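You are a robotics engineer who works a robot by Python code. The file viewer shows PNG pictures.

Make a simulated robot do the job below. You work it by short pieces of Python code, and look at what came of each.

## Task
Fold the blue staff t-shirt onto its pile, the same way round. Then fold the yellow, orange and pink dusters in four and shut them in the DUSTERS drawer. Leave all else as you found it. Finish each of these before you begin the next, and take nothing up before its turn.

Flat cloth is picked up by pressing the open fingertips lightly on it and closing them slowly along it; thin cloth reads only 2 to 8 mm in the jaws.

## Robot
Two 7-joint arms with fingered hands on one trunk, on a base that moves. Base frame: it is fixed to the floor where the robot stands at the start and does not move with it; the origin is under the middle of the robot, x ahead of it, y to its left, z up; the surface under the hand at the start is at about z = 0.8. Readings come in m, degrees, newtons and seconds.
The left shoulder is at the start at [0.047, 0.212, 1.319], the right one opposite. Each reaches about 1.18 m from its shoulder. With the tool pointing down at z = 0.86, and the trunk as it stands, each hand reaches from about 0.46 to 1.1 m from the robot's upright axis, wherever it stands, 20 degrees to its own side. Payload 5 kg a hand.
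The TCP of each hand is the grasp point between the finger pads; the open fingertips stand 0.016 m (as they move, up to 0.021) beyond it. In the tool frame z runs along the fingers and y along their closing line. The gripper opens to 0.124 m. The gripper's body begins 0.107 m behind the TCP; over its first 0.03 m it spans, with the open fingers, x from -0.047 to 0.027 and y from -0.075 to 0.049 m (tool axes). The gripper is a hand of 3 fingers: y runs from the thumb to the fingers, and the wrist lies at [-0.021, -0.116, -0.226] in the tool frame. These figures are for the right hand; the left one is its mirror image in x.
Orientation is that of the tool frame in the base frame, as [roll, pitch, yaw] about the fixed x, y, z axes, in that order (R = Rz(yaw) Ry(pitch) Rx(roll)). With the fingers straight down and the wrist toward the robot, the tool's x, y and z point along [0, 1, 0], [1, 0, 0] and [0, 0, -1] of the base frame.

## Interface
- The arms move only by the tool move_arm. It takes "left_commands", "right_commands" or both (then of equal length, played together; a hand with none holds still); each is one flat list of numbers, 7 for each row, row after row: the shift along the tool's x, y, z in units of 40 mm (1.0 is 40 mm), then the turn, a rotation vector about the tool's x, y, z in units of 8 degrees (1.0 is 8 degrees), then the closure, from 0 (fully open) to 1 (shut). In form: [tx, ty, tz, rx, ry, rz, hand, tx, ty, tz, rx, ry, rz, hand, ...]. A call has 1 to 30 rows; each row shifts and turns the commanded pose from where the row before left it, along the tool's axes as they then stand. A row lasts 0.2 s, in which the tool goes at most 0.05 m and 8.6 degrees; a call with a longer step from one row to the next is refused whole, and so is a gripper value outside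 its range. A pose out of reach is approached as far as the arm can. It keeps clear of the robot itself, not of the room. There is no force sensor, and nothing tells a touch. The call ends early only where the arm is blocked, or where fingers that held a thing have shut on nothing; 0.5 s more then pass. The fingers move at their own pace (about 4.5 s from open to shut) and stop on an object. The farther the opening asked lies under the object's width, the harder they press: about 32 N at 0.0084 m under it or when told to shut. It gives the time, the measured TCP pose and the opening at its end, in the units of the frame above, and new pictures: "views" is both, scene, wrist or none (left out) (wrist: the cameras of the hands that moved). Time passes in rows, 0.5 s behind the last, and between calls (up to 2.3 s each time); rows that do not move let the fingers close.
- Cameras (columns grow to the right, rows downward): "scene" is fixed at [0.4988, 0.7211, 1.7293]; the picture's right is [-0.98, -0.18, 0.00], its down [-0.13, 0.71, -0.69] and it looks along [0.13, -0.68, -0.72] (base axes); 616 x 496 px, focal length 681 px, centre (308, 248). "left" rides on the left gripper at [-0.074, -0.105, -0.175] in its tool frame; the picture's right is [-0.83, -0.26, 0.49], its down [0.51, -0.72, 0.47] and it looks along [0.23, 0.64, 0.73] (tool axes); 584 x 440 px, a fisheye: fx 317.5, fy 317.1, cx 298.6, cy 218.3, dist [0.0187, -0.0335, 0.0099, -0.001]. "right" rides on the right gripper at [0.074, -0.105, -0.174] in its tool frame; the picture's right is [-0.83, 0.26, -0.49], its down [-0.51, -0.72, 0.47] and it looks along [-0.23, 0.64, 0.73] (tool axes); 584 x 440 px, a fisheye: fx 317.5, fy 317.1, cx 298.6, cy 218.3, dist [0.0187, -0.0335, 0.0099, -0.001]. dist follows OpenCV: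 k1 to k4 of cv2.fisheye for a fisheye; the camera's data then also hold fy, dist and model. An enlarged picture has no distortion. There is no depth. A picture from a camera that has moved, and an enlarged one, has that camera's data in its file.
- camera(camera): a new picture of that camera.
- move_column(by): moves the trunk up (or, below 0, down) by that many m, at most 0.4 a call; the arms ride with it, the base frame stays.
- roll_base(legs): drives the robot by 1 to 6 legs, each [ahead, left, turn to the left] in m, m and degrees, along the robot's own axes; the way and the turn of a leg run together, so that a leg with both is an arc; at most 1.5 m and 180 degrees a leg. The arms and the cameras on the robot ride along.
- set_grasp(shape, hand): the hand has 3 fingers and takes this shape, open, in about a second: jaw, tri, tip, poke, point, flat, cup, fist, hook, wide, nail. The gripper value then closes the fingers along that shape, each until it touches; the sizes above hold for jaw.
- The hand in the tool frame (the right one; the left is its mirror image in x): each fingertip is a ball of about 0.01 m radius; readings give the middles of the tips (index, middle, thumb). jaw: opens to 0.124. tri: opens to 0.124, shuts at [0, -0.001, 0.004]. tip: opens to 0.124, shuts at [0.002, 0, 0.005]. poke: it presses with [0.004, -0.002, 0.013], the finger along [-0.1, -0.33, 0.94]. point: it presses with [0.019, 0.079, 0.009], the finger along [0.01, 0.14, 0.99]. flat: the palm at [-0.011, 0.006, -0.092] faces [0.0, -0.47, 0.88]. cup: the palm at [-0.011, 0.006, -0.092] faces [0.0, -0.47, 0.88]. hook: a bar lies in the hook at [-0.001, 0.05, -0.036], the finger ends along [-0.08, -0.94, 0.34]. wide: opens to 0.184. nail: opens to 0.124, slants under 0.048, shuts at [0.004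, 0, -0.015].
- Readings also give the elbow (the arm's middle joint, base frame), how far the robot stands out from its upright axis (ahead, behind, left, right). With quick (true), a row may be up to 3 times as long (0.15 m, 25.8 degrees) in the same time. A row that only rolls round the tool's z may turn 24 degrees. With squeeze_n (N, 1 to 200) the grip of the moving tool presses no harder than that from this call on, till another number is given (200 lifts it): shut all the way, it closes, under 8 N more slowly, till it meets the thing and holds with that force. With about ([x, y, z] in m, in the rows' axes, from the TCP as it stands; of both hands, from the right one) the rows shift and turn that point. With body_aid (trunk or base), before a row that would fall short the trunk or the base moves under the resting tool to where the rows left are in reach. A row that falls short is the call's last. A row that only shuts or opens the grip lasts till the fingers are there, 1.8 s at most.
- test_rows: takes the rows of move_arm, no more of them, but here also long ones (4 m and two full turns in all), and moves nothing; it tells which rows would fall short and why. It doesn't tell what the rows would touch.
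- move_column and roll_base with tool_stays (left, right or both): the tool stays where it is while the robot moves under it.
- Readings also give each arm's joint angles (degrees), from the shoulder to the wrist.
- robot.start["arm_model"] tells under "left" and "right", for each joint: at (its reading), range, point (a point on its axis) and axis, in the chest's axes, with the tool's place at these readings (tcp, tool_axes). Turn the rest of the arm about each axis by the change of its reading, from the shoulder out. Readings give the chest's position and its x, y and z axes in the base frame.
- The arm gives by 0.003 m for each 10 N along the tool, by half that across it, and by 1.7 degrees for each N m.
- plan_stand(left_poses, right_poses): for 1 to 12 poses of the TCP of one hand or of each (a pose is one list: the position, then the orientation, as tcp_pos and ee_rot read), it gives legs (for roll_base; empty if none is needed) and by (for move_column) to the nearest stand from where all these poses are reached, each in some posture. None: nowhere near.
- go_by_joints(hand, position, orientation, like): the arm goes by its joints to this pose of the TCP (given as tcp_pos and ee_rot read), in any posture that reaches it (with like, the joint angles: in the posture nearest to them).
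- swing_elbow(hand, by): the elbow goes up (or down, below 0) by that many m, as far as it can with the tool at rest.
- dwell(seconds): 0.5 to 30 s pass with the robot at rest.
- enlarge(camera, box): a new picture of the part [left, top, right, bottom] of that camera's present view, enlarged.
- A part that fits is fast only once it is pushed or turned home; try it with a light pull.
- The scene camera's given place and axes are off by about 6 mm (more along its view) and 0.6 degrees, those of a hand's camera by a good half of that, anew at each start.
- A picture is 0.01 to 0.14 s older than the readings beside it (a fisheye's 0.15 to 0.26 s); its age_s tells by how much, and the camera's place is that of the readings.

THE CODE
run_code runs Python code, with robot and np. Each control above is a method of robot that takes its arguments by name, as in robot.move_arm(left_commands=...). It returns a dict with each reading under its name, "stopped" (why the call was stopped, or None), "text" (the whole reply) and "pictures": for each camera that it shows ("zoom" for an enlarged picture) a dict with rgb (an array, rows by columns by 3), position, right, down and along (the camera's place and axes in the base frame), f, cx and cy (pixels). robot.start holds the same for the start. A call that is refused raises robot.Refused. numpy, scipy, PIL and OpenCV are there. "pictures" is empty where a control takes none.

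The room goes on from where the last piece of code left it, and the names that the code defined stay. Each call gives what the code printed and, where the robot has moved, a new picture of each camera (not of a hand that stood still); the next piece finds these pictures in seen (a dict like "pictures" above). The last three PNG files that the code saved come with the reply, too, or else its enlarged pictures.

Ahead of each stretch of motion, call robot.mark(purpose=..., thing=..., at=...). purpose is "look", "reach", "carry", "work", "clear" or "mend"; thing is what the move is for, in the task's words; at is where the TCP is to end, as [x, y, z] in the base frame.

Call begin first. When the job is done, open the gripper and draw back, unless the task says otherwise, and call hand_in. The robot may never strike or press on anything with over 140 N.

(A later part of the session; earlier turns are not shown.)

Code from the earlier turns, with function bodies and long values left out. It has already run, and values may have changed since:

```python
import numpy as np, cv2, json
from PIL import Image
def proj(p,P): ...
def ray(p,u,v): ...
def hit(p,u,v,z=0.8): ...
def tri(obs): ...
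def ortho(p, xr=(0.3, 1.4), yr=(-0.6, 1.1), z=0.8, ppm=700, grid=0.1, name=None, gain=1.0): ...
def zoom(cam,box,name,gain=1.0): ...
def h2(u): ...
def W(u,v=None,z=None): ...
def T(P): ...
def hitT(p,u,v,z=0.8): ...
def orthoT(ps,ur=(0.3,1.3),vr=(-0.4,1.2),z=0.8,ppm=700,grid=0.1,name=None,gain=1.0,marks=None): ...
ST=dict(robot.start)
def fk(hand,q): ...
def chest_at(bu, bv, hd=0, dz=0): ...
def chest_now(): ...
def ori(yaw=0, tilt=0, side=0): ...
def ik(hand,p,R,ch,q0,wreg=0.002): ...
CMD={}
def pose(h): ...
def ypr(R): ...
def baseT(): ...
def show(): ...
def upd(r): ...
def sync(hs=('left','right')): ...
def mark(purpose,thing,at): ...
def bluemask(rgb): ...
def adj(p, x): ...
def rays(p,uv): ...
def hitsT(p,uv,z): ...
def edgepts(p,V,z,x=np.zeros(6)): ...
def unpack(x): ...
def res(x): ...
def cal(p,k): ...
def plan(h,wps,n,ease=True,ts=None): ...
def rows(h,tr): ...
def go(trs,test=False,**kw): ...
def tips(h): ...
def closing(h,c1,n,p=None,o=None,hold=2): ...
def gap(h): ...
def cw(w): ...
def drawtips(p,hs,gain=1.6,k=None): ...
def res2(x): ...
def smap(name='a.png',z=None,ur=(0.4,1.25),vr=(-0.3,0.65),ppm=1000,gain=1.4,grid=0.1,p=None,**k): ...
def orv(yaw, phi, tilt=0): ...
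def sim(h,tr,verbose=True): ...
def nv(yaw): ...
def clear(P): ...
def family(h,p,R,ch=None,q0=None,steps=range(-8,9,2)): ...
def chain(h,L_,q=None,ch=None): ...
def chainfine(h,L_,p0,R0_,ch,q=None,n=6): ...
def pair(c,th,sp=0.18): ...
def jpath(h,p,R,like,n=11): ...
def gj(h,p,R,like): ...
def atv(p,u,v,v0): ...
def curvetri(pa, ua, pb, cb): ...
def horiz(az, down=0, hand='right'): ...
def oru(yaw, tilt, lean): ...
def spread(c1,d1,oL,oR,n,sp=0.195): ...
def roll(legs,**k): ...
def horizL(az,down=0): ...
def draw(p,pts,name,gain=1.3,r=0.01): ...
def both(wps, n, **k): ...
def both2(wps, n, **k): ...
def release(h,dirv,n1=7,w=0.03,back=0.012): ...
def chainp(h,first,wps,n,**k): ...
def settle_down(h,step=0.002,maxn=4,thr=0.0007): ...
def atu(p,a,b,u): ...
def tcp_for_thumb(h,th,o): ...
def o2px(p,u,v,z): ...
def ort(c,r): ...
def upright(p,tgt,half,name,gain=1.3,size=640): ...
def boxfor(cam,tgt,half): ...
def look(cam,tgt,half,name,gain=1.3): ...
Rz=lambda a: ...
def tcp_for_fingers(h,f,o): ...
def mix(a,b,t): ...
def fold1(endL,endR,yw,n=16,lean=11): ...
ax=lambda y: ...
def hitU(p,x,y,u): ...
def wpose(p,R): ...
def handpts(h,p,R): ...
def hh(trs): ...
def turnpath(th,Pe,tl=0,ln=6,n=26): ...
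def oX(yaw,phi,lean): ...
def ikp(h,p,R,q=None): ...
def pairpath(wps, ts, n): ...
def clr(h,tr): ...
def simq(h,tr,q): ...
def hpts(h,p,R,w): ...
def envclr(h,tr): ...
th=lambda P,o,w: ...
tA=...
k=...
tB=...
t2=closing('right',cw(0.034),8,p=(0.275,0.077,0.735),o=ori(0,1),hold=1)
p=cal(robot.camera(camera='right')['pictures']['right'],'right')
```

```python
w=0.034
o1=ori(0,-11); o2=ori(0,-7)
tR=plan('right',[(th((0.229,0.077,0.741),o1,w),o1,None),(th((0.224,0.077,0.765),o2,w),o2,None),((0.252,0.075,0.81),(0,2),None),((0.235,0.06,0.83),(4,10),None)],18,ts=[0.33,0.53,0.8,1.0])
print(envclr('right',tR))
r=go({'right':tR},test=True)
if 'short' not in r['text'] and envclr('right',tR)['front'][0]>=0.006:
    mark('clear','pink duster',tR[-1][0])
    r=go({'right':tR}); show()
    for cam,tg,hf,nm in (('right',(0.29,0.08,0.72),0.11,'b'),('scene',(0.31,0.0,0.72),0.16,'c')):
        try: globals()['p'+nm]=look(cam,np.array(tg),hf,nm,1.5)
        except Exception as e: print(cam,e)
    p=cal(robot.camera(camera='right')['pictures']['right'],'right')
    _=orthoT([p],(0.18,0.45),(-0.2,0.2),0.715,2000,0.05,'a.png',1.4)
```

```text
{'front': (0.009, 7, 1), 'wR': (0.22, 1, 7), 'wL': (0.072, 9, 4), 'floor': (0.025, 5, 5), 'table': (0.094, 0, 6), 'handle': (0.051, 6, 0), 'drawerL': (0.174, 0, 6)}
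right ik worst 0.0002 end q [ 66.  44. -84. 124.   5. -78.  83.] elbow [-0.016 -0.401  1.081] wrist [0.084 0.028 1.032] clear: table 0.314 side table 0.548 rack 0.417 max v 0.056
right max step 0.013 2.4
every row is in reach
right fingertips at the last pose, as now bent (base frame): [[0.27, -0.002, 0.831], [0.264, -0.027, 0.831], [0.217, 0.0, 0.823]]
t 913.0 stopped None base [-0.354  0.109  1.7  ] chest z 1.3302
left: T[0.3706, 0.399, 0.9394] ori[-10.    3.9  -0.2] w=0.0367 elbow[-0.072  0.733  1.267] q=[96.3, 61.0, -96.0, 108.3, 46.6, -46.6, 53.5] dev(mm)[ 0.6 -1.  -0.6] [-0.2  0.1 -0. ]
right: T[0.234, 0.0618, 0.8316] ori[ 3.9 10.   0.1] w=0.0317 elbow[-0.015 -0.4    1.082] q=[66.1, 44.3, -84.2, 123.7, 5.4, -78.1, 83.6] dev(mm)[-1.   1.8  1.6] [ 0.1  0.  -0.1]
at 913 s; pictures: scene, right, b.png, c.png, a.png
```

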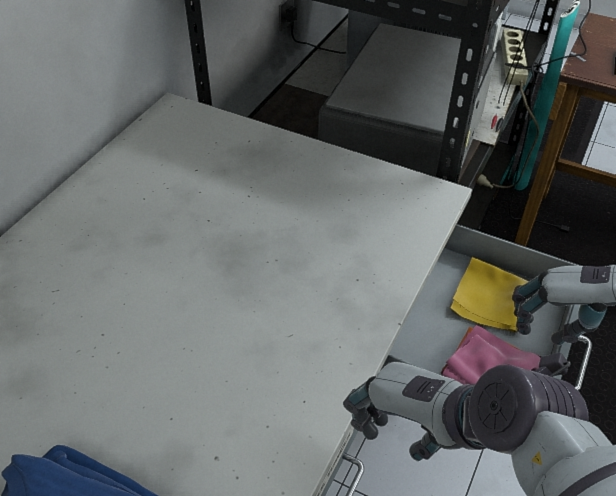

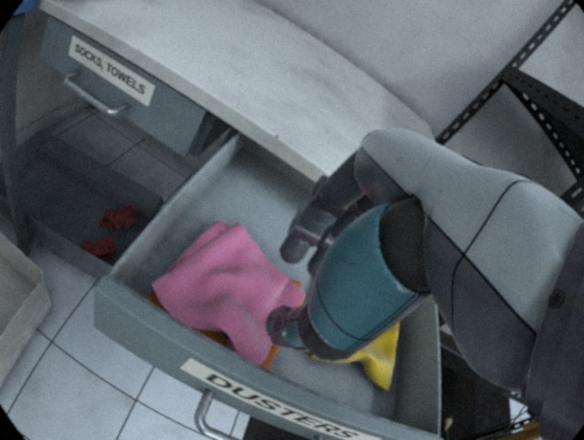

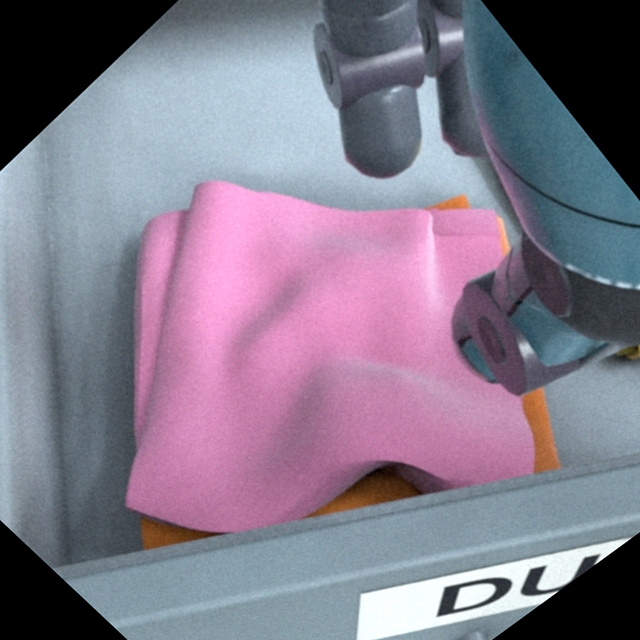

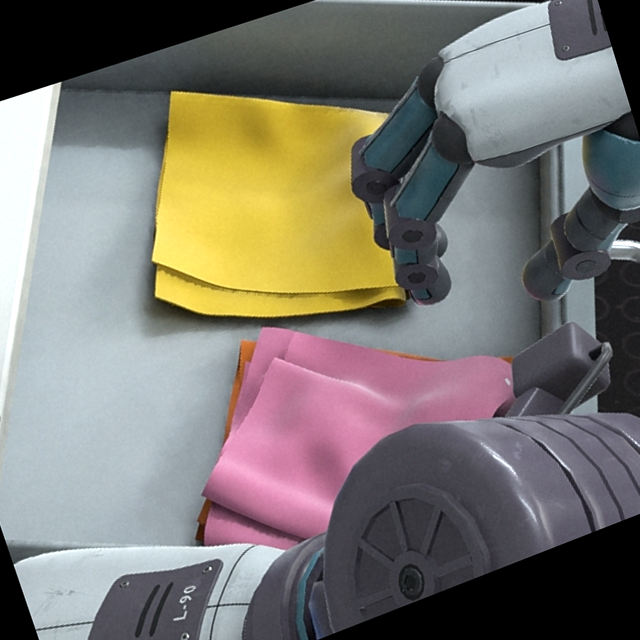

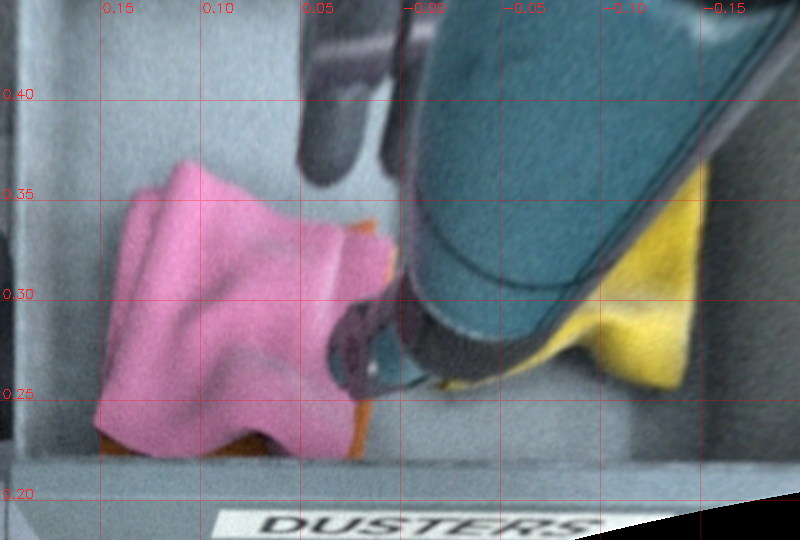

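```python
pb=look('right',np.array((0.25,0.075,0.73)),0.08,'b',1.4)
pc=look('scene',np.array((0.28,0.05,0.73)),0.09,'c',1.5)
try: pa=look('left',np.array((0.35,0.09,0.72)),0.10,'a',1.4)
except Exception as e: print(e)
print(T(pb['position']),T(pc['position']))
```

```text
[0.098 0.123 0.987] [0.281 0.831 1.729]
at 913 s; pictures: b.png, c.png, a.png
```

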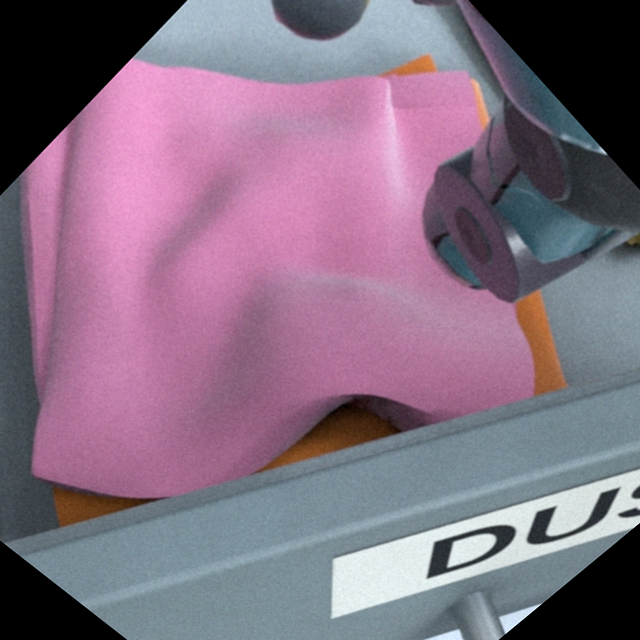

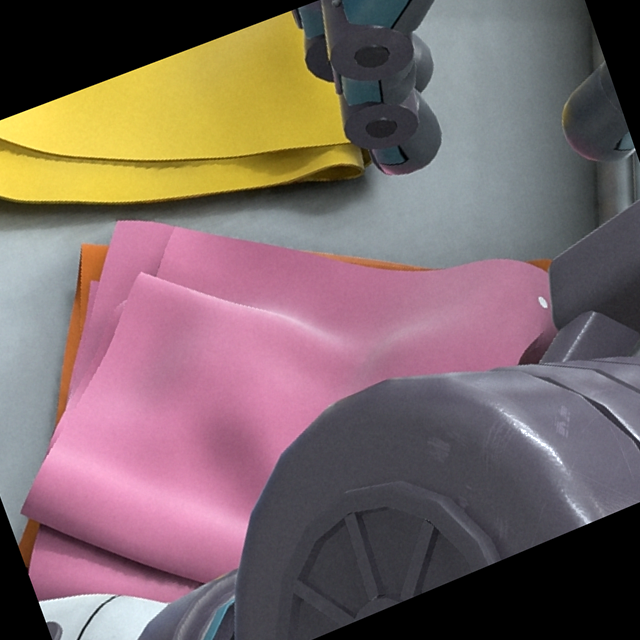

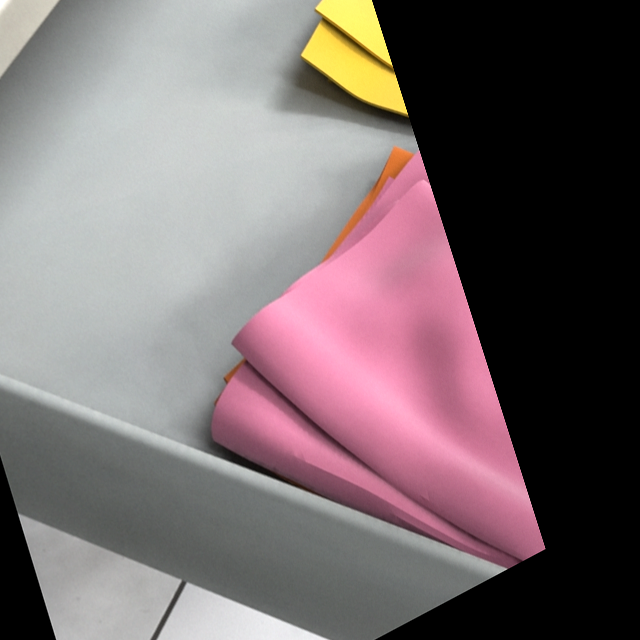

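```python
def hitV(p,u,v,V):
    o=T(p['position']); d=T(np.array(p['position'])+ray(p,u,v))-o; return o+d*(V-o[1])/d[1]
for V in (0.05,0.06,0.07): print(V,np.round(hitV(pc,500,259,V),3))
for nm,obs in (('top layer corner',[(pb,386,80),(pc,143,272),(pa,422,181)]),('top-left',[(pc,22,513),(pa,233,343)]),('orange far right',[(pb,432,57),(pc,81,244),(pa,395,148)]),('pink far right',[(pb,467,72),(pc,118,221)])):
    X,e=tri(obs); print(nm,np.round(T(X),3),np.round(e,4))
for z in (0.72,0.73,0.74,0.75): print(z,np.round(hitT(pb,355,395,z),3),np.round(hitT(pb,350,280,z),3),np.round(hitT(pb,33,472,z),3))
```

```text
0.05 [0.23  0.05  0.757]
0.06 [0.231 0.06  0.77 ]
0.07 [0.232 0.07  0.782]
top layer corner [0.334 0.027 0.72 ] [0.004 0.004 0.006]
top-left [0.36  0.129 0.75 ] [0.002 0.002]
orange far right [0.353 0.004 0.705] [0.004 0.004 0.006]
pink far right [ 0.338 -0.003  0.707] [0.002 0.002]
0.72 [0.232 0.071 0.72 ] [0.265 0.062 0.72 ] [0.236 0.152 0.72 ]
0.73 [0.227 0.073 0.73 ] [0.259 0.064 0.73 ] [0.231 0.151 0.73 ]
0.74 [0.222 0.075 0.74 ] [0.253 0.066 0.74 ] [0.225 0.15  0.74 ]
0.75 [0.217 0.077 0.75 ] [0.247 0.069 0.75 ] [0.22  0.149 0.75 ]
at 913 s; pictures: none, as the robot has not moved
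```

```python
print([ (k_,ST[k_]) for k_ in ST if 'stand' in k_ or 'out' in k_ or 'extent' in k_])
print(ST['text'][-1500:])
tP=plan('right',[((0.262,0.069,0.80),(0,-3),None),((0.265,0.07,0.765),(0,-6),None),((0.265,0.07,0.727),(0,-6),None)],14,ts=[0.4,0.62,1.0])
print(envclr('right',tP))
for yaw,tilt in ((0,45),(20,50),(35,55),(45,55)):
    t=plan('right',[((0.15,0.03,0.82),(yaw*0.6,tilt*0.6),1.0),((0.125,0.0,0.755),(yaw,tilt),None),((0.156,0.0,0.742),(yaw,tilt),None),((0.43,0.0,0.742),(yaw*0.4,62),None)],30,ts=[0.2,0.4,0.5,1.0],ease=False)
    print('---',yaw,tilt); r=go({'right':t},test=True)
```

```text
[('stands out', [0.81, 0.26, 0.7, 0.6]), ("left joints allow a turn about the tool's z of", [200.0, -130.0]), ("right joints allow a turn about the tool's z of", [50.0, -80.0])]
time_s: 913.0
left_tcp_pos: [0.4662, 0.2814, 0.9394]
left_ee_rot: [176.1, 0.2, 64.0]
left_width: 0.0367
left_shape: jaw
left_fingertips: [[-0.0083, 0.0294, 0.0051], [0.0159, 0.0293, 0.005], [0.0002, -0.0306, 0.0039]]
left_joint angles: [96.3, 61.0, -96.0, 108.3, 46.6, -46.6, 53.5]
left_elbow: [0.133, 0.7239, 1.267]
right_tcp_pos: [0.242, -0.0051, 0.8316]
right_ee_rot: [170.0, -0.1, 77.9]
right_width: 0.0317
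right_shape: jaw
right_fingertips: [[0.0086, 0.0263, 0.0051], [-0.016, 0.0259, 0.0044], [0.0002, -0.0282, 0.0042]]
right_joint angles: [66.1, 44.3, -84.2, 123.7, 5.4, -78.1, 83.6]
right_elbow: [-0.125, -0.38, 1.0821]
right joints allow a turn about the tool's z of: [50.0, -80.0]
trunk travel left (down, up): [-0.509, 0.054]
robot x, y, heading: [-0.3099, 0.2023, -14.3]
stands out: [0.81, 0.26, 0.7, 0.6]
chest position: [-0.284, 0.1965, 1.3302]
chest axes: [[0.9223, -0.2315, -0.3096], [0.2434, 0.9699, -0.0001], [0.3003, -0.0753, 0.9509]]
{'front': (0.011, 13, 2), 'wR': (0.211, 13, 7), 'wL': (0.079, 13, 4), 'floor': (0.016, 13, 5), 'table': (0.096, 8, 6), 'handle': (0.051, 13, 0), 'drawerL': (0.181, 10, 6)}
--- 0 45
right ik worst 0.0002 end q [ 59.  33. -92.  79. -64. -72. 129.] elbow [-0.018 -0.322  1.007] wrist [ 0.177 -0.021  0.746] clear: table 0.263 side table 0.596 rack 0.413 max v 0.024
right max step 0.024 3.0
every row is in reach
right fingertips at the last pose, as now bent (base frame): [[0.431, -0.113, 0.763], [0.424, -0.137, 0.763], [0.403, -0.114, 0.716]]
--- 20 50
right ik worst 0.0002 end q [ 56.  36. -87.  79. -74. -62. 134.] elbow [-0.038 -0.342  1.004] wrist [ 0.182 -0.056  0.746] clear: table 0.258 side table 0.605 rack 0.392 max v 0.018
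right max step 0.024 3.6
every row is in reach
right fingertips at the last pose, as now bent (base frame): [[0.43, -0.11, 0.764], [0.427, -0.135, 0.764], [0.403, -0.115, 0.716]]
--- 35 55
right ik worst 0.0002 end q [ 54.  37. -82.  78. -82. -55. 140.] elbow [-0.054 -0.352  0.999] wrist [ 0.189 -0.082  0.746] clear: table 0.251 side table 0.609 rack 0.37 max v 0.013
right max step 0.024 4.8
every row is in reach
right fingertips at the last pose, as now bent (base frame): [[0.43, -0.108, 0.764], [0.429, -0.133, 0.764], [0.403, -0.116, 0.716]]
--- 45 55
right ik worst 0.0001 end q [ 51.  38. -77.  78. -90. -50. 145.] elbow [-0.067 -0.356  0.993] wrist [ 0.196 -0.099  0.746] clear: table 0.244 side table 0.612 rack 0.355 max v 0.009
right max step 0.024 5.4
every row is in reach
right fingertips at the last pose, as now bent (base frame): [[0.429, -0.108, 0.763], [0.43, -0.132, 0.763], [0.403, -0.117, 0.716]]
at 913 s; pictures: scene
```

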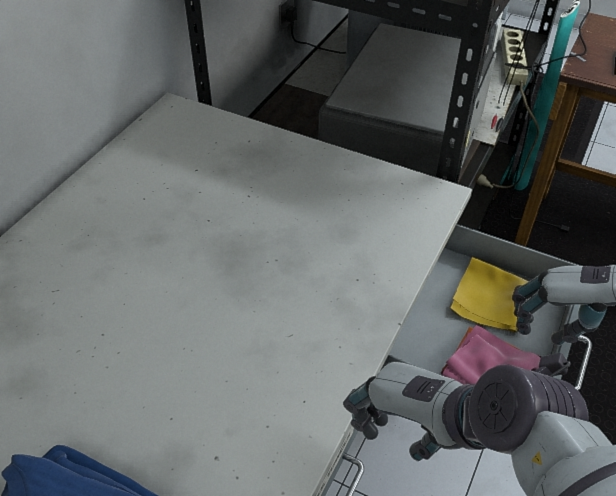

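```python
tP2=chainp('right',tP+[tP[-1]],[((0.264,0.07,0.77),(0,-5),None),((0.255,0.065,0.805),(0,2),None),((0.225,0.05,0.825),(2,12),None)],12,ts=[0.45,0.72,1.0])
print(envclr('right',tP2))
mark('work','pink duster',tP[-1][0])
r=go({'right':tP2[:15]}); show()
mark('clear','pink duster',tP2[-1][0])
r=go({'right':tP2[15:]}); show()
pb=look('right',np.array((0.28,0.075,0.73)),0.10,'b',1.4)
pc=look('scene',np.array((0.30,0.03,0.73)),0.12,'c',1.5)
p=cal(robot.camera(camera='right')['pictures']['right'],'right')
_=orthoT([p],(0.18,0.45),(-0.2,0.2),0.715,2000,0.05,'a.png',1.4)
```

```text
{'front': (0.011, 13, 2), 'wR': (0.211, 14, 7), 'wL': (0.079, 20, 4), 'floor': (0.016, 14, 5), 'table': (0.096, 8, 6), 'handle': (0.051, 14, 0), 'drawerL': (0.181, 10, 6)}
t 916.1 stopped None base [-0.354  0.109  1.7  ] chest z 1.3299
left: T[0.3706, 0.399, 0.9395] ori[-10.    3.9  -0.2] w=0.0367 elbow[-0.072  0.733  1.266] q=[96.3, 61.0, -96.0, 108.4, 46.6, -46.7, 53.5] dev(mm)[ 0.6 -1.  -0.5] [-0.2  0.1 -0. ]
right: T[0.2639, 0.0718, 0.7284] ori[ 0.1 -6.  -0. ] w=0.0317 elbow[ 0.007 -0.351  1.055] q=[65.5, 37.2, -82.8, 105.9, 21.7, -72.9, 78.4] dev(mm)[-1.1  1.8  1.4] [-0.   0.   0.1]
t 918.9 stopped None base [-0.354  0.109  1.7  ] chest z 1.3297
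left: T[0.3706, 0.399, 0.9395] ori[-10.    3.9  -0.2] w=0.0367 elbow[-0.072  0.733  1.266] q=[96.3, 61.0, -96.0, 108.4, 46.6, -46.7, 53.5] dev(mm)[ 0.6 -1.  -0.5] [-0.2  0.1 -0. ]
right: T[0.224, 0.0525, 0.8267] ori[ 2.2 11.9 -0.1] w=0.0317 elbow[-0.027 -0.405  1.075] q=[64.3, 45.2, -84.6, 125.0, 1.2, -79.7, 85.7] dev(mm)[-1.   2.5  1.7] [-0.1  0.1  0.2]
at 919 s; pictures: scene, right, b.png, c.png, a.png
```

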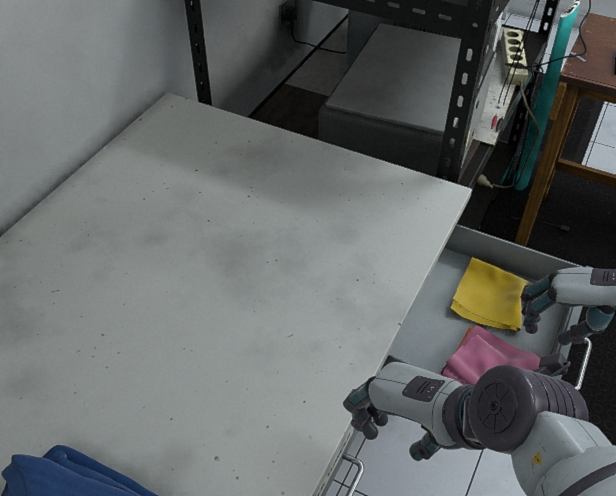

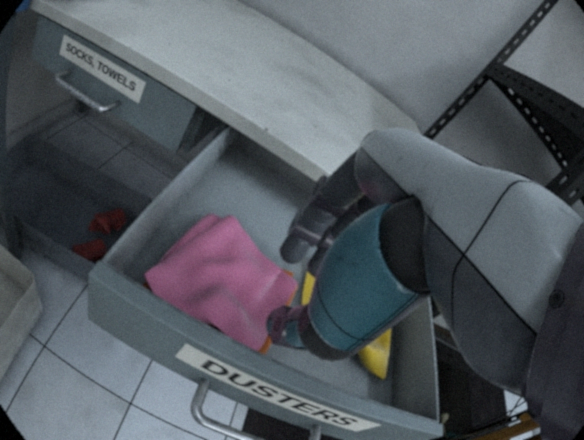

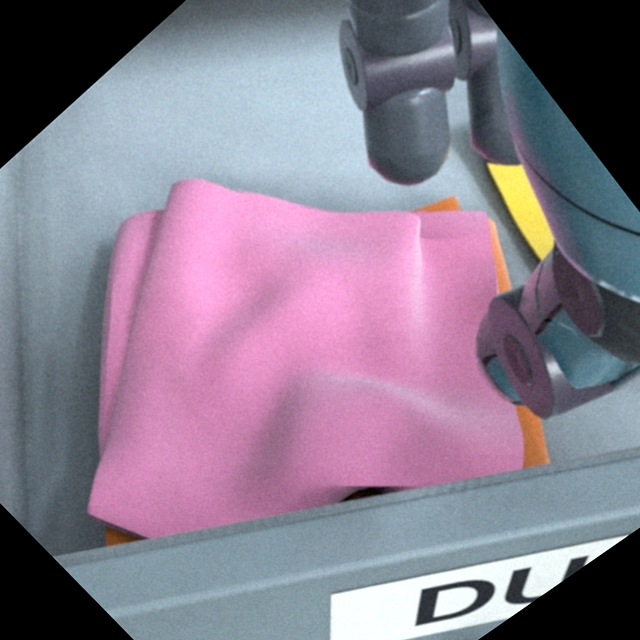

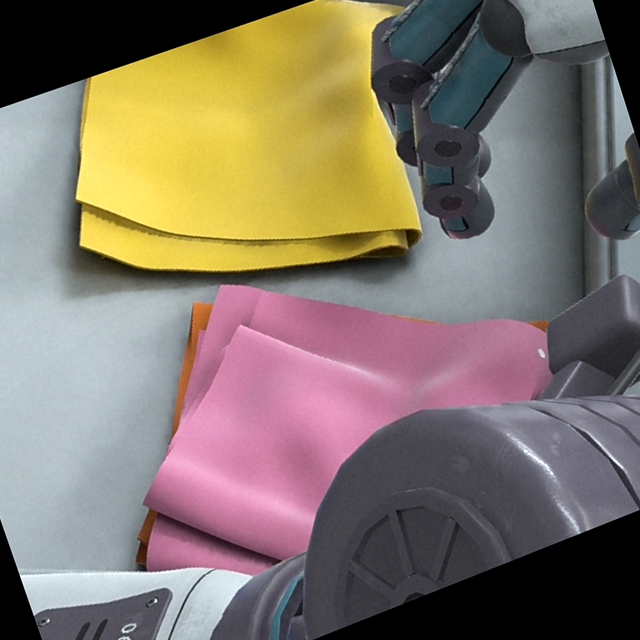

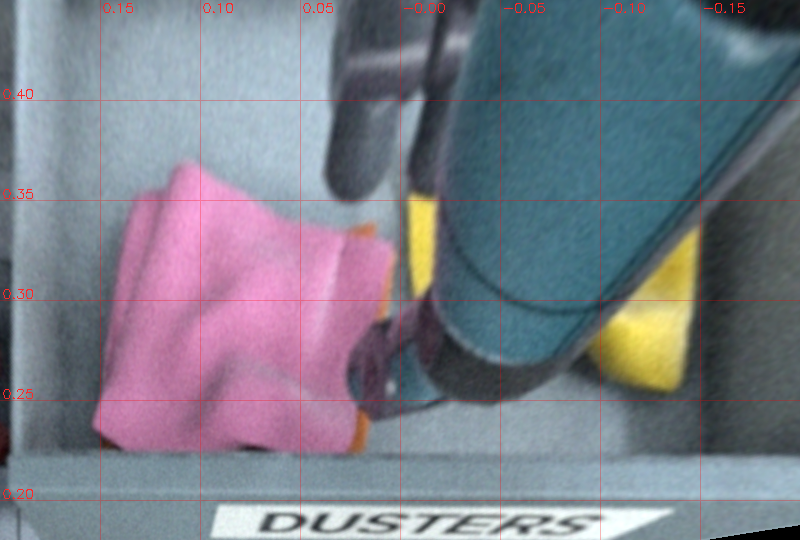

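```python
tA=plan('right',[((0.17,0.03,0.822),(5,28),1.0),((0.132,0.008,0.785),(8,42),None),((0.133,-0.003,0.752),(8,48),None),((0.147,-0.005,0.744),(8,49),None)],20,ts=[0.28,0.58,0.82,1.0])
print(envclr('right',tA))
r=go({'right':tA},test=True)
e=envclr('right',tA)
if 'short' not in r['text'] and e['front'][0]>0.005 and e['handle'][0]>0.006:
    mark('reach','DUSTERS drawer',tA[-1][0])
    r=go({'right':tA}); show(); print(tips('right'))
    pb=look('right',np.array((0.17,0.0,0.735)),0.09,'b',1.4)
    pc=look('scene',np.array((0.31,0.0,0.73)),0.17,'c',1.5)
    try: pa=look('right',np.array((0.28,0.09,0.75)),0.12,'a',1.4)
    except Exception as e: print(e)
```

```text
{'front': (0.007, 19, 5), 'wR': (0.155, 19, 5), 'wL': (0.115, 0, 4), 'floor': (0.052, 19, 0), 'table': (0.191, 0, 6), 'handle': (0.015, 19, 0), 'drawerL': (0.27, 0, 6)}
right ik worst 0.0001 end q [ 46.  50. -97. 114. -67. -77. 116.] elbow [-0.138 -0.441  1.027] wrist [-0.094 -0.06   0.805] clear: table 0.443 side table 0.601 rack 0.487 max v 0.02
right max step 0.014 3.2
every row is in reach
right fingertips at the last pose, as now bent (base frame): [[0.161, -0.038, 0.762], [0.157, -0.062, 0.762], [0.124, -0.042, 0.722]]
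t 923.2 stopped None base [-0.354  0.109  1.7  ] chest z 1.3298
left: T[0.3706, 0.3989, 0.9395] ori[-10.    3.9  -0.2] w=0.0367 elbow[-0.072  0.733  1.266] q=[96.3, 61.0, -96.0, 108.4, 46.6, -46.7, 53.5] dev(mm)[ 0.6 -1.1 -0.5] [-0.2  0.1 -0. ]
right: T[0.1455, -0.0039, 0.7454] ori[ 8.1 48.8  0.2] w=0.0 elbow[-0.135 -0.442  1.029] q=[46.6, 50.4, -98.1, 114.7, -66.7, -77.3, 115.7] dev(mm)[-1.5  1.1  1.4] [0.1 0.2 0.2]
[array([0.153, 0.007, 0.749]), array([ 0.154, -0.018,  0.746]), array([ 0.144, -0.005,  0.738])]
at 924 s; pictures: scene, right, b.png, c.png, a.png
```

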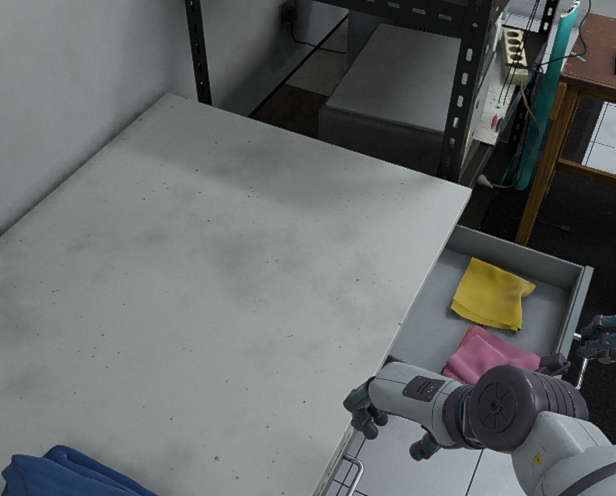

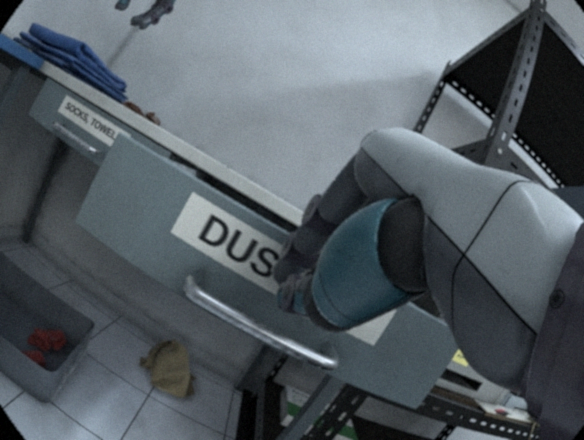

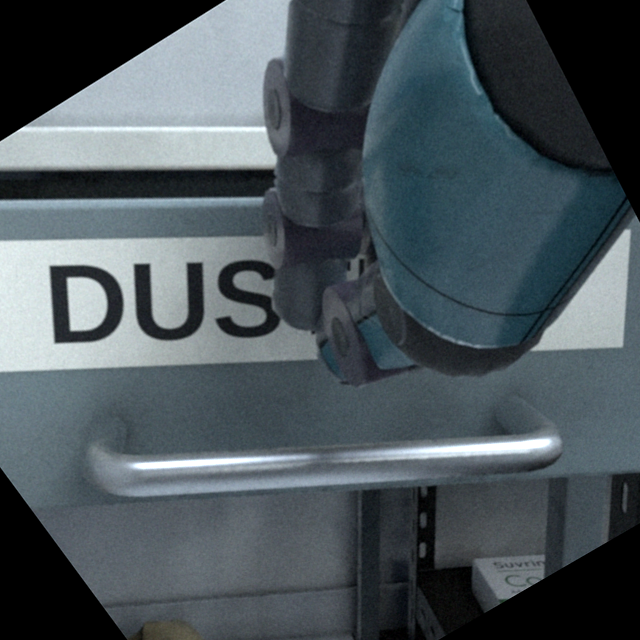

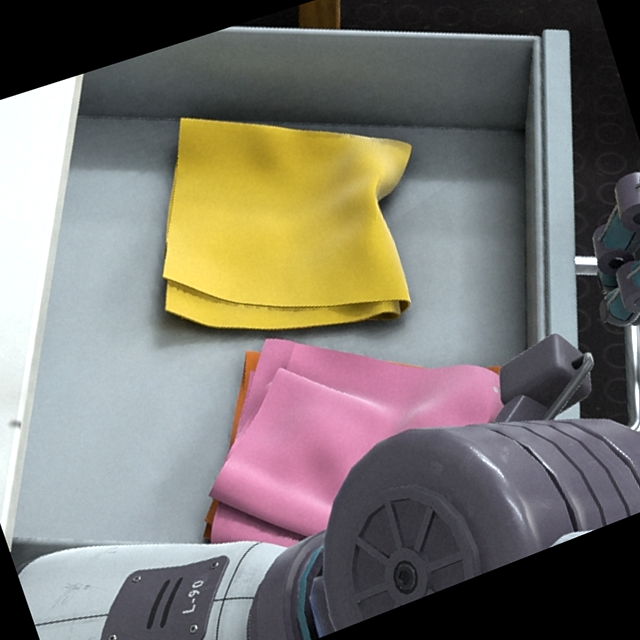

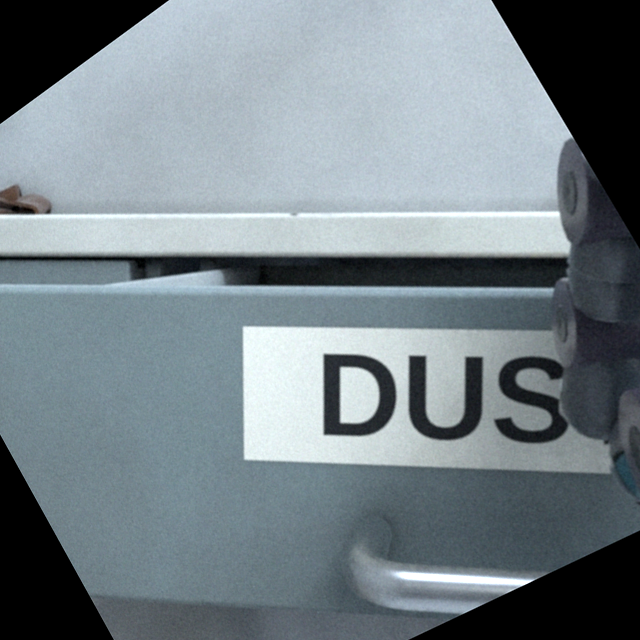

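```python
tB=plan('right',[((0.16,-0.005,0.744),(8,50),None),((0.41,-0.005,0.744),(6,59),None)],27,ts=[0.12,1.0])
tE=chainp('right',tB,[((0.433,-0.005,0.744),(6,60),None)],5)
print({k_:v_ for k_,v_ in envclr('right',tE).items() if k_ in('table','drawerL')})
r=go({'right':tB},test=True)
if 'short' not in r['text']:
    mark('work','DUSTERS drawer',(0.43,-0.005,0.744))
    r=go({'right':tB}); show(); print(tips('right'))
    pb=look('right',np.array((0.44,0.10,0.745)),0.12,'b',1.5)
    pc=look('scene',np.array((0.43,0.0,0.76)),0.17,'c',1.5)
    try: pa=look('left',np.array((0.43,0.12,0.75)),0.12,'a',1.4)
    except Exception as e: print(e)
```

```text
{'table': (0.012, 31, 6), 'drawerL': (0.213, 31, 4)}
right ik worst 0.0002 end q [ 58.  38. -91.  85. -66. -65. 130.] elbow [-0.034 -0.357  1.018] wrist [ 0.161 -0.053  0.761] clear: table 0.279 side table 0.633 rack 0.409 max v -0.053
right max step 0.015 0.5
every row is in reach
right fingertips at the last pose, as now bent (base frame): [[0.401, -0.109, 0.749], [0.395, -0.132, 0.747], [0.39, -0.117, 0.737]]
t 929.4 stopped None base [-0.354  0.109  1.7  ] chest z 1.3295
left: T[0.3702, 0.3987, 0.9399] ori[-10.    3.9  -0.2] w=0.0367 elbow[-0.072  0.733  1.266] q=[96.4, 61.0, -96.0, 108.4, 46.6, -46.7, 53.5] dev(mm)[ 0.2 -1.3 -0.1] [-0.2  0.1 -0. ]
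right: T[0.4045, -0.0038, 0.7444] ori[ 5.9 58.7  0.2] w=0.0 elbow[-0.036 -0.359  1.018] q=[58.1, 38.2, -91.1, 85.5, -66.2, -65.3, 129.3] dev(mm)[-5.5  1.2  0.4] [0.1 0.3 0.1]
[array([0.409, 0.006, 0.747]), array([ 0.409, -0.018,  0.744]), array([ 0.402, -0.005,  0.736])]
at 929 s; pictures: scene, right, b.png, c.png, a.png
```

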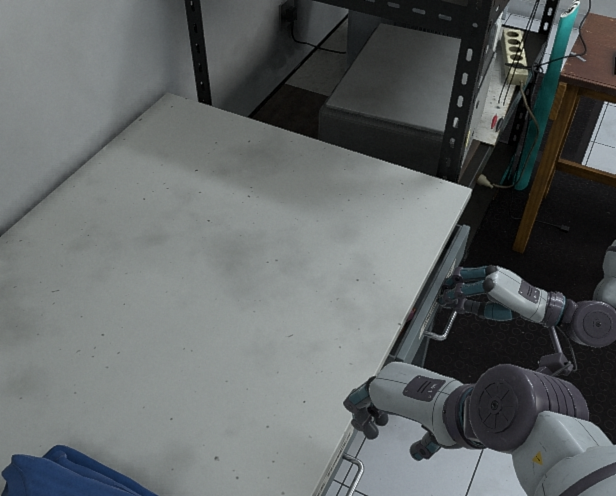

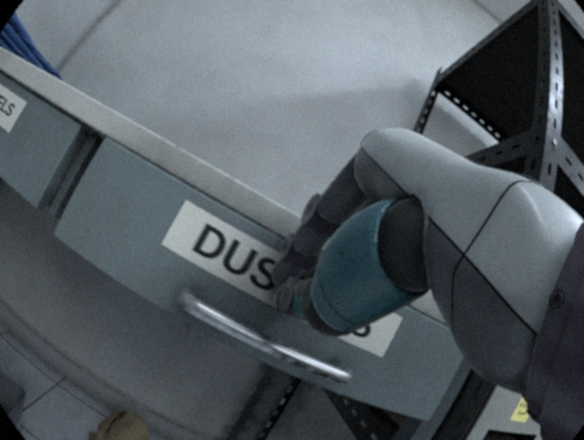

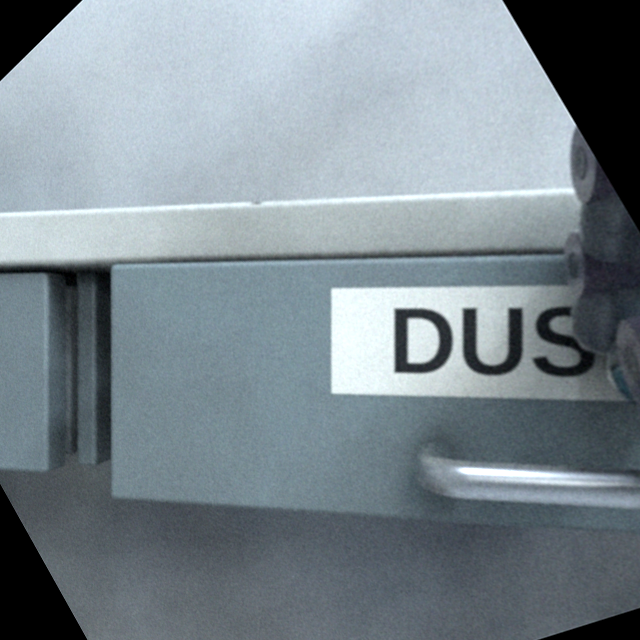

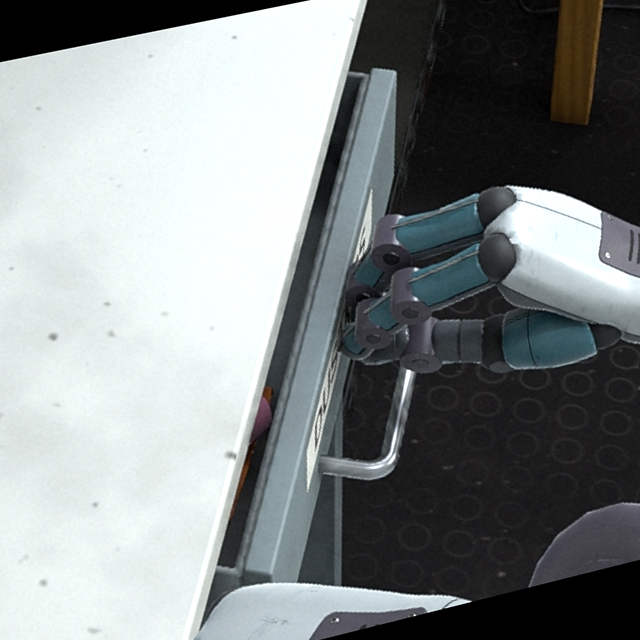

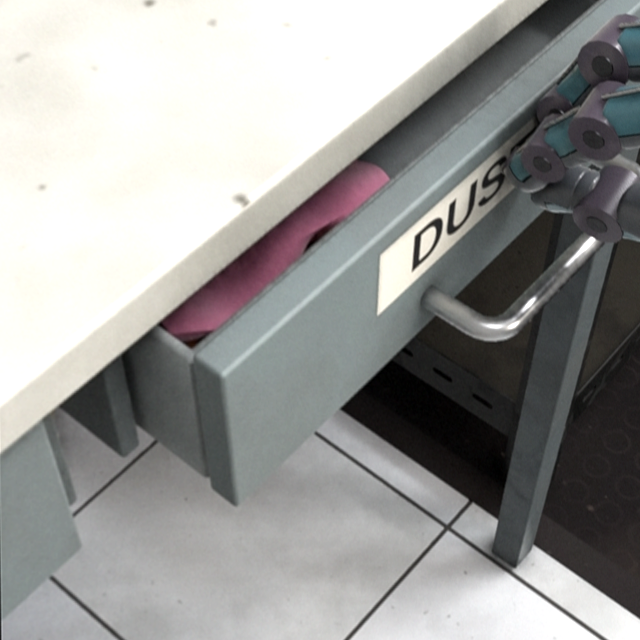

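```python
tE=plan('right',[((0.442,-0.005,0.743),(6,61),None)],8)
mark('work','DUSTERS drawer',tE[-1][0])
r=go({'right':tE}); show(); print(tips('right'))
pb=look('right',np.array((0.45,0.13,0.745)),0.12,'b',1.5)
pc=look('scene',np.array((0.43,0.0,0.76)),0.17,'c',1.5)
pa=look('left',np.array((0.45,0.18,0.74)),0.12,'a',1.4)
```

```text
t 931.4 stopped None base [-0.354  0.109  1.7  ] chest z 1.3305
left: T[0.3693, 0.3985, 0.9403] ori[-10.    3.9  -0.2] w=0.0367 elbow[-0.072  0.733  1.267] q=[96.2, 61.0, -96.0, 108.3, 46.6, -46.6, 53.5] dev(mm)[-0.7 -1.5  0.3] [-0.2  0.1 -0. ]
right: T[0.4343, -0.004, 0.7441] ori[ 6.1 61.3 -0.2] w=0.0 elbow[-0.023 -0.34   1.014] q=[59.1, 35.4, -91.2, 79.4, -68.7, -65.1, 133.2] dev(mm)[-7.7  1.   1.1] [-0.1 -0.3 -0.1]
[array([0.44 , 0.006, 0.746]), array([ 0.439, -0.018,  0.744]), array([ 0.432, -0.005,  0.734])]
at 931 s; pictures: scene, right, b.png, c.png, a.png
```

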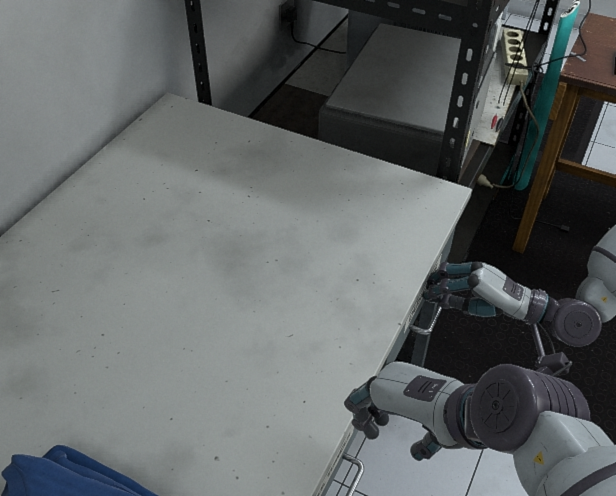

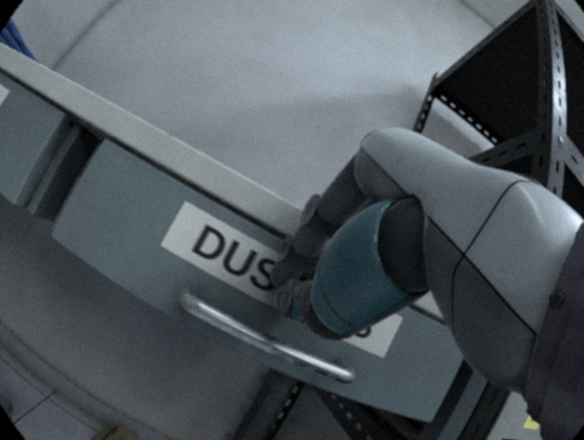

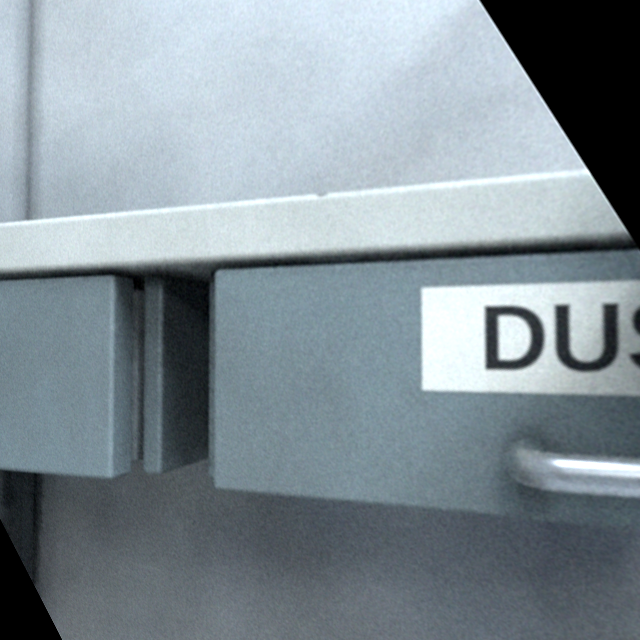

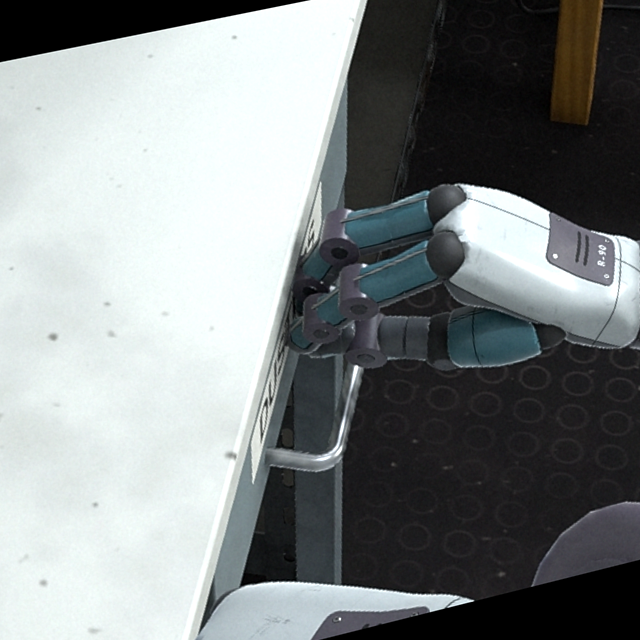

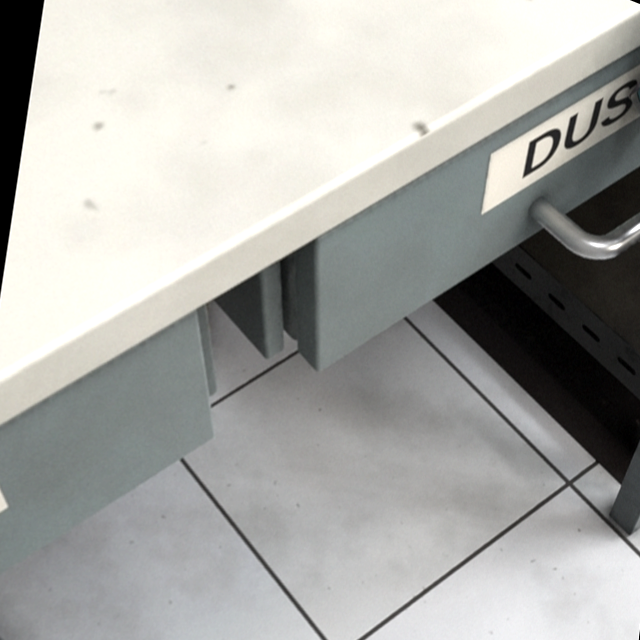

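```python
tR=plan('right',[((0.36,-0.01,0.76),(6,56),None),((0.29,-0.05,0.84),(4,36),0.0),((0.26,-0.10,0.93),(2,18),0.0)],24,ts=[0.25,0.62,1.0])
tL=plan('left',[((0.30,0.36,0.96),(-8,6),0.0)],24)
print(envclr('right',tR[3:]), hh({'left':tL,'right':tR}).min())
r=go({'left':tL,'right':tR},test=True)
if 'short' not in r['text']:
    mark('clear','DUSTERS drawer',tR[-1][0])
    r=go({'left':tL,'right':tR}); show()
    for cam,tg,hf,nm in (('right',(0.45,0.18,0.74),0.16,'b'),('scene',(0.43,0.05,0.76),0.2,'c'),('right',(0.62,0.70,0.84),0.2,'a')):
        try: globals()['p'+nm]=look(cam,np.array(tg),hf,nm,1.4)
        except Exception as e: print(cam,e)
```

```text
{'front': (-0.032, 0, 9), 'wR': (0.077, 0, 9), 'wL': (0.097, 0, 10), 'floor': (0.001, 4, 0), 'table': (0.03, 0, 5), 'handle': (-0.001, 0, 9), 'drawerL': (0.218, 0, 4)} 0.296
left ik worst 0.0 end q [ 94.  64. -95. 122.  37. -55.  66.] elbow [-0.097  0.745  1.265] wrist [0.166 0.401 1.172] clear: table 0.408 side table 0.383 rack 0.774 max v 0.745
right ik worst 0.0002 end q [ 75.  67. -86. 132.   6. -65.  86.] elbow [-0.101 -0.52   1.207] wrist [ 0.081 -0.128  1.109] clear: table 0.256 side table 0.633 rack 0.392 max v -0.053
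left max step 0.004 0.2
right max step 0.018 2.9
every row is in reach
left fingertips at the last pose, as now bent (base frame): [[0.411, 0.244, 0.958], [0.421, 0.265, 0.958], [0.36, 0.275, 0.953]]
right fingertips at the last pose, as now bent (base frame): [[0.228, -0.159, 0.929], [0.219, -0.182, 0.929], [0.213, -0.165, 0.925]]
t 936.6 stopped None base [-0.354  0.109  1.7  ] chest z 1.3289
left: T[0.3001, 0.3593, 0.9593] ori[-8.   5.7 -0.1] w=0.1188 elbow[-0.095  0.746  1.265] q=[94.9, 64.1, -94.7, 121.9, 37.2, -55.1, 65.5] dev(mm)[ 0.1 -0.7 -0.7] [-0.1  0.3 -0. ]
right: T[0.2588, -0.099, 0.9319] ori[ 1.8 17.9 -0.1] w=0.1195 elbow[-0.099 -0.52   1.207] q=[75.9, 66.9, -86.4, 132.7, 6.6, -66.2, 85.9] dev(mm)[-1.2  1.   1.9] [-0.1  0.1 -0.2]
at 937 s; pictures: scene, right, left, b.png, c.png, a.png
```

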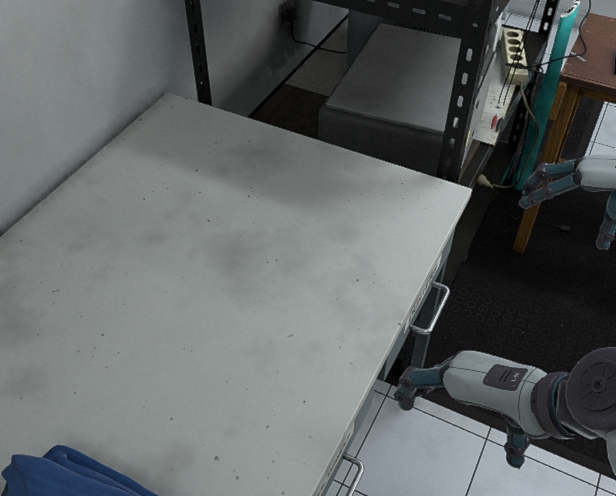

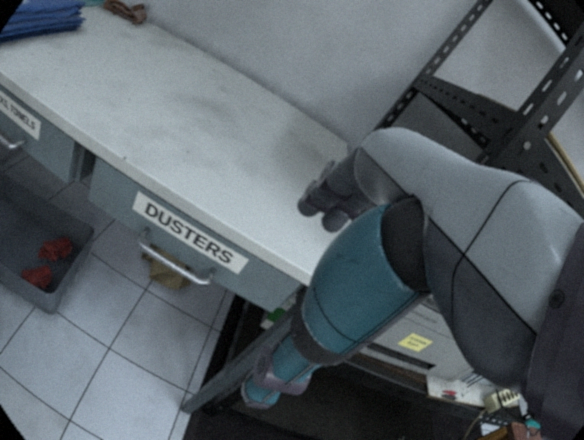

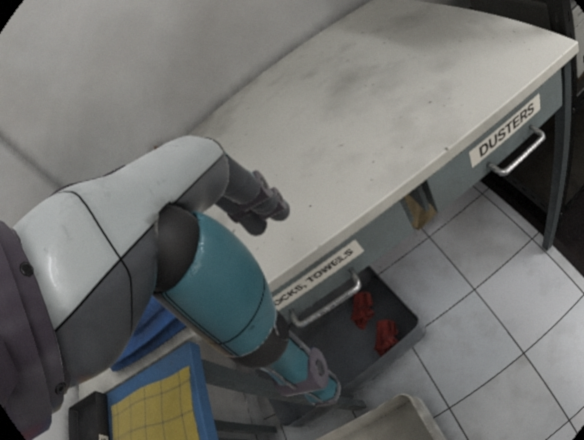

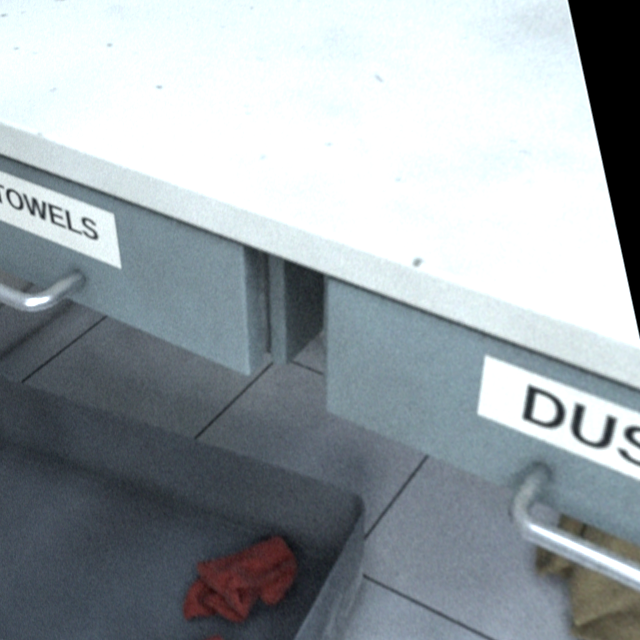

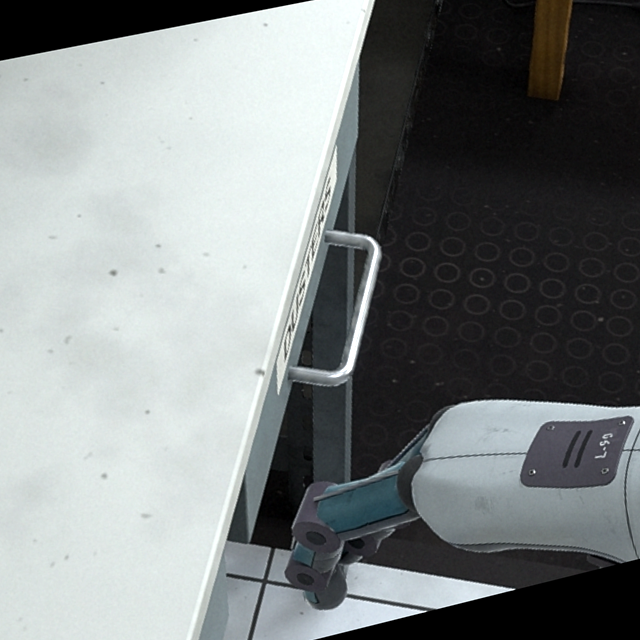

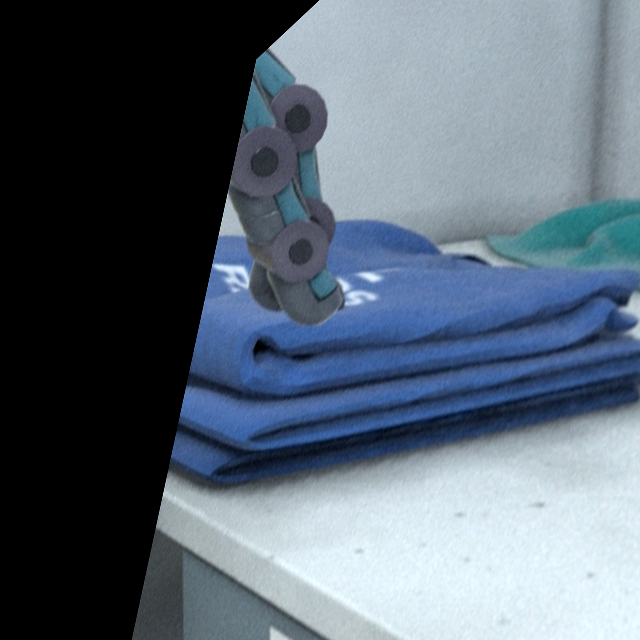

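```python
s0=robot.start['pictures']['scene']['rgb']; s1=robot.camera(camera='scene')['pictures']['scene']['rgb']
Image.fromarray(np.hstack([s0,s1])).save('a.png')
c0=s0[250:360,380:480]; c1=s1[250:360,380:480]
d0=s0[430:496,310:400]; d1=s1[430:496,310:400]
up=lambda a,k_: cv2.resize(a,None,fx=k_,fy=k_,interpolation=cv2.INTER_CUBIC)
Image.fromarray(np.hstack([up(c0,5),up(c1,5)])).save('b.png')
Image.fromarray(np.hstack([up(d0,5),up(d1,5)])).save('c.png')
```

```text
at 937 s; pictures: a.png, b.png, c.png
```

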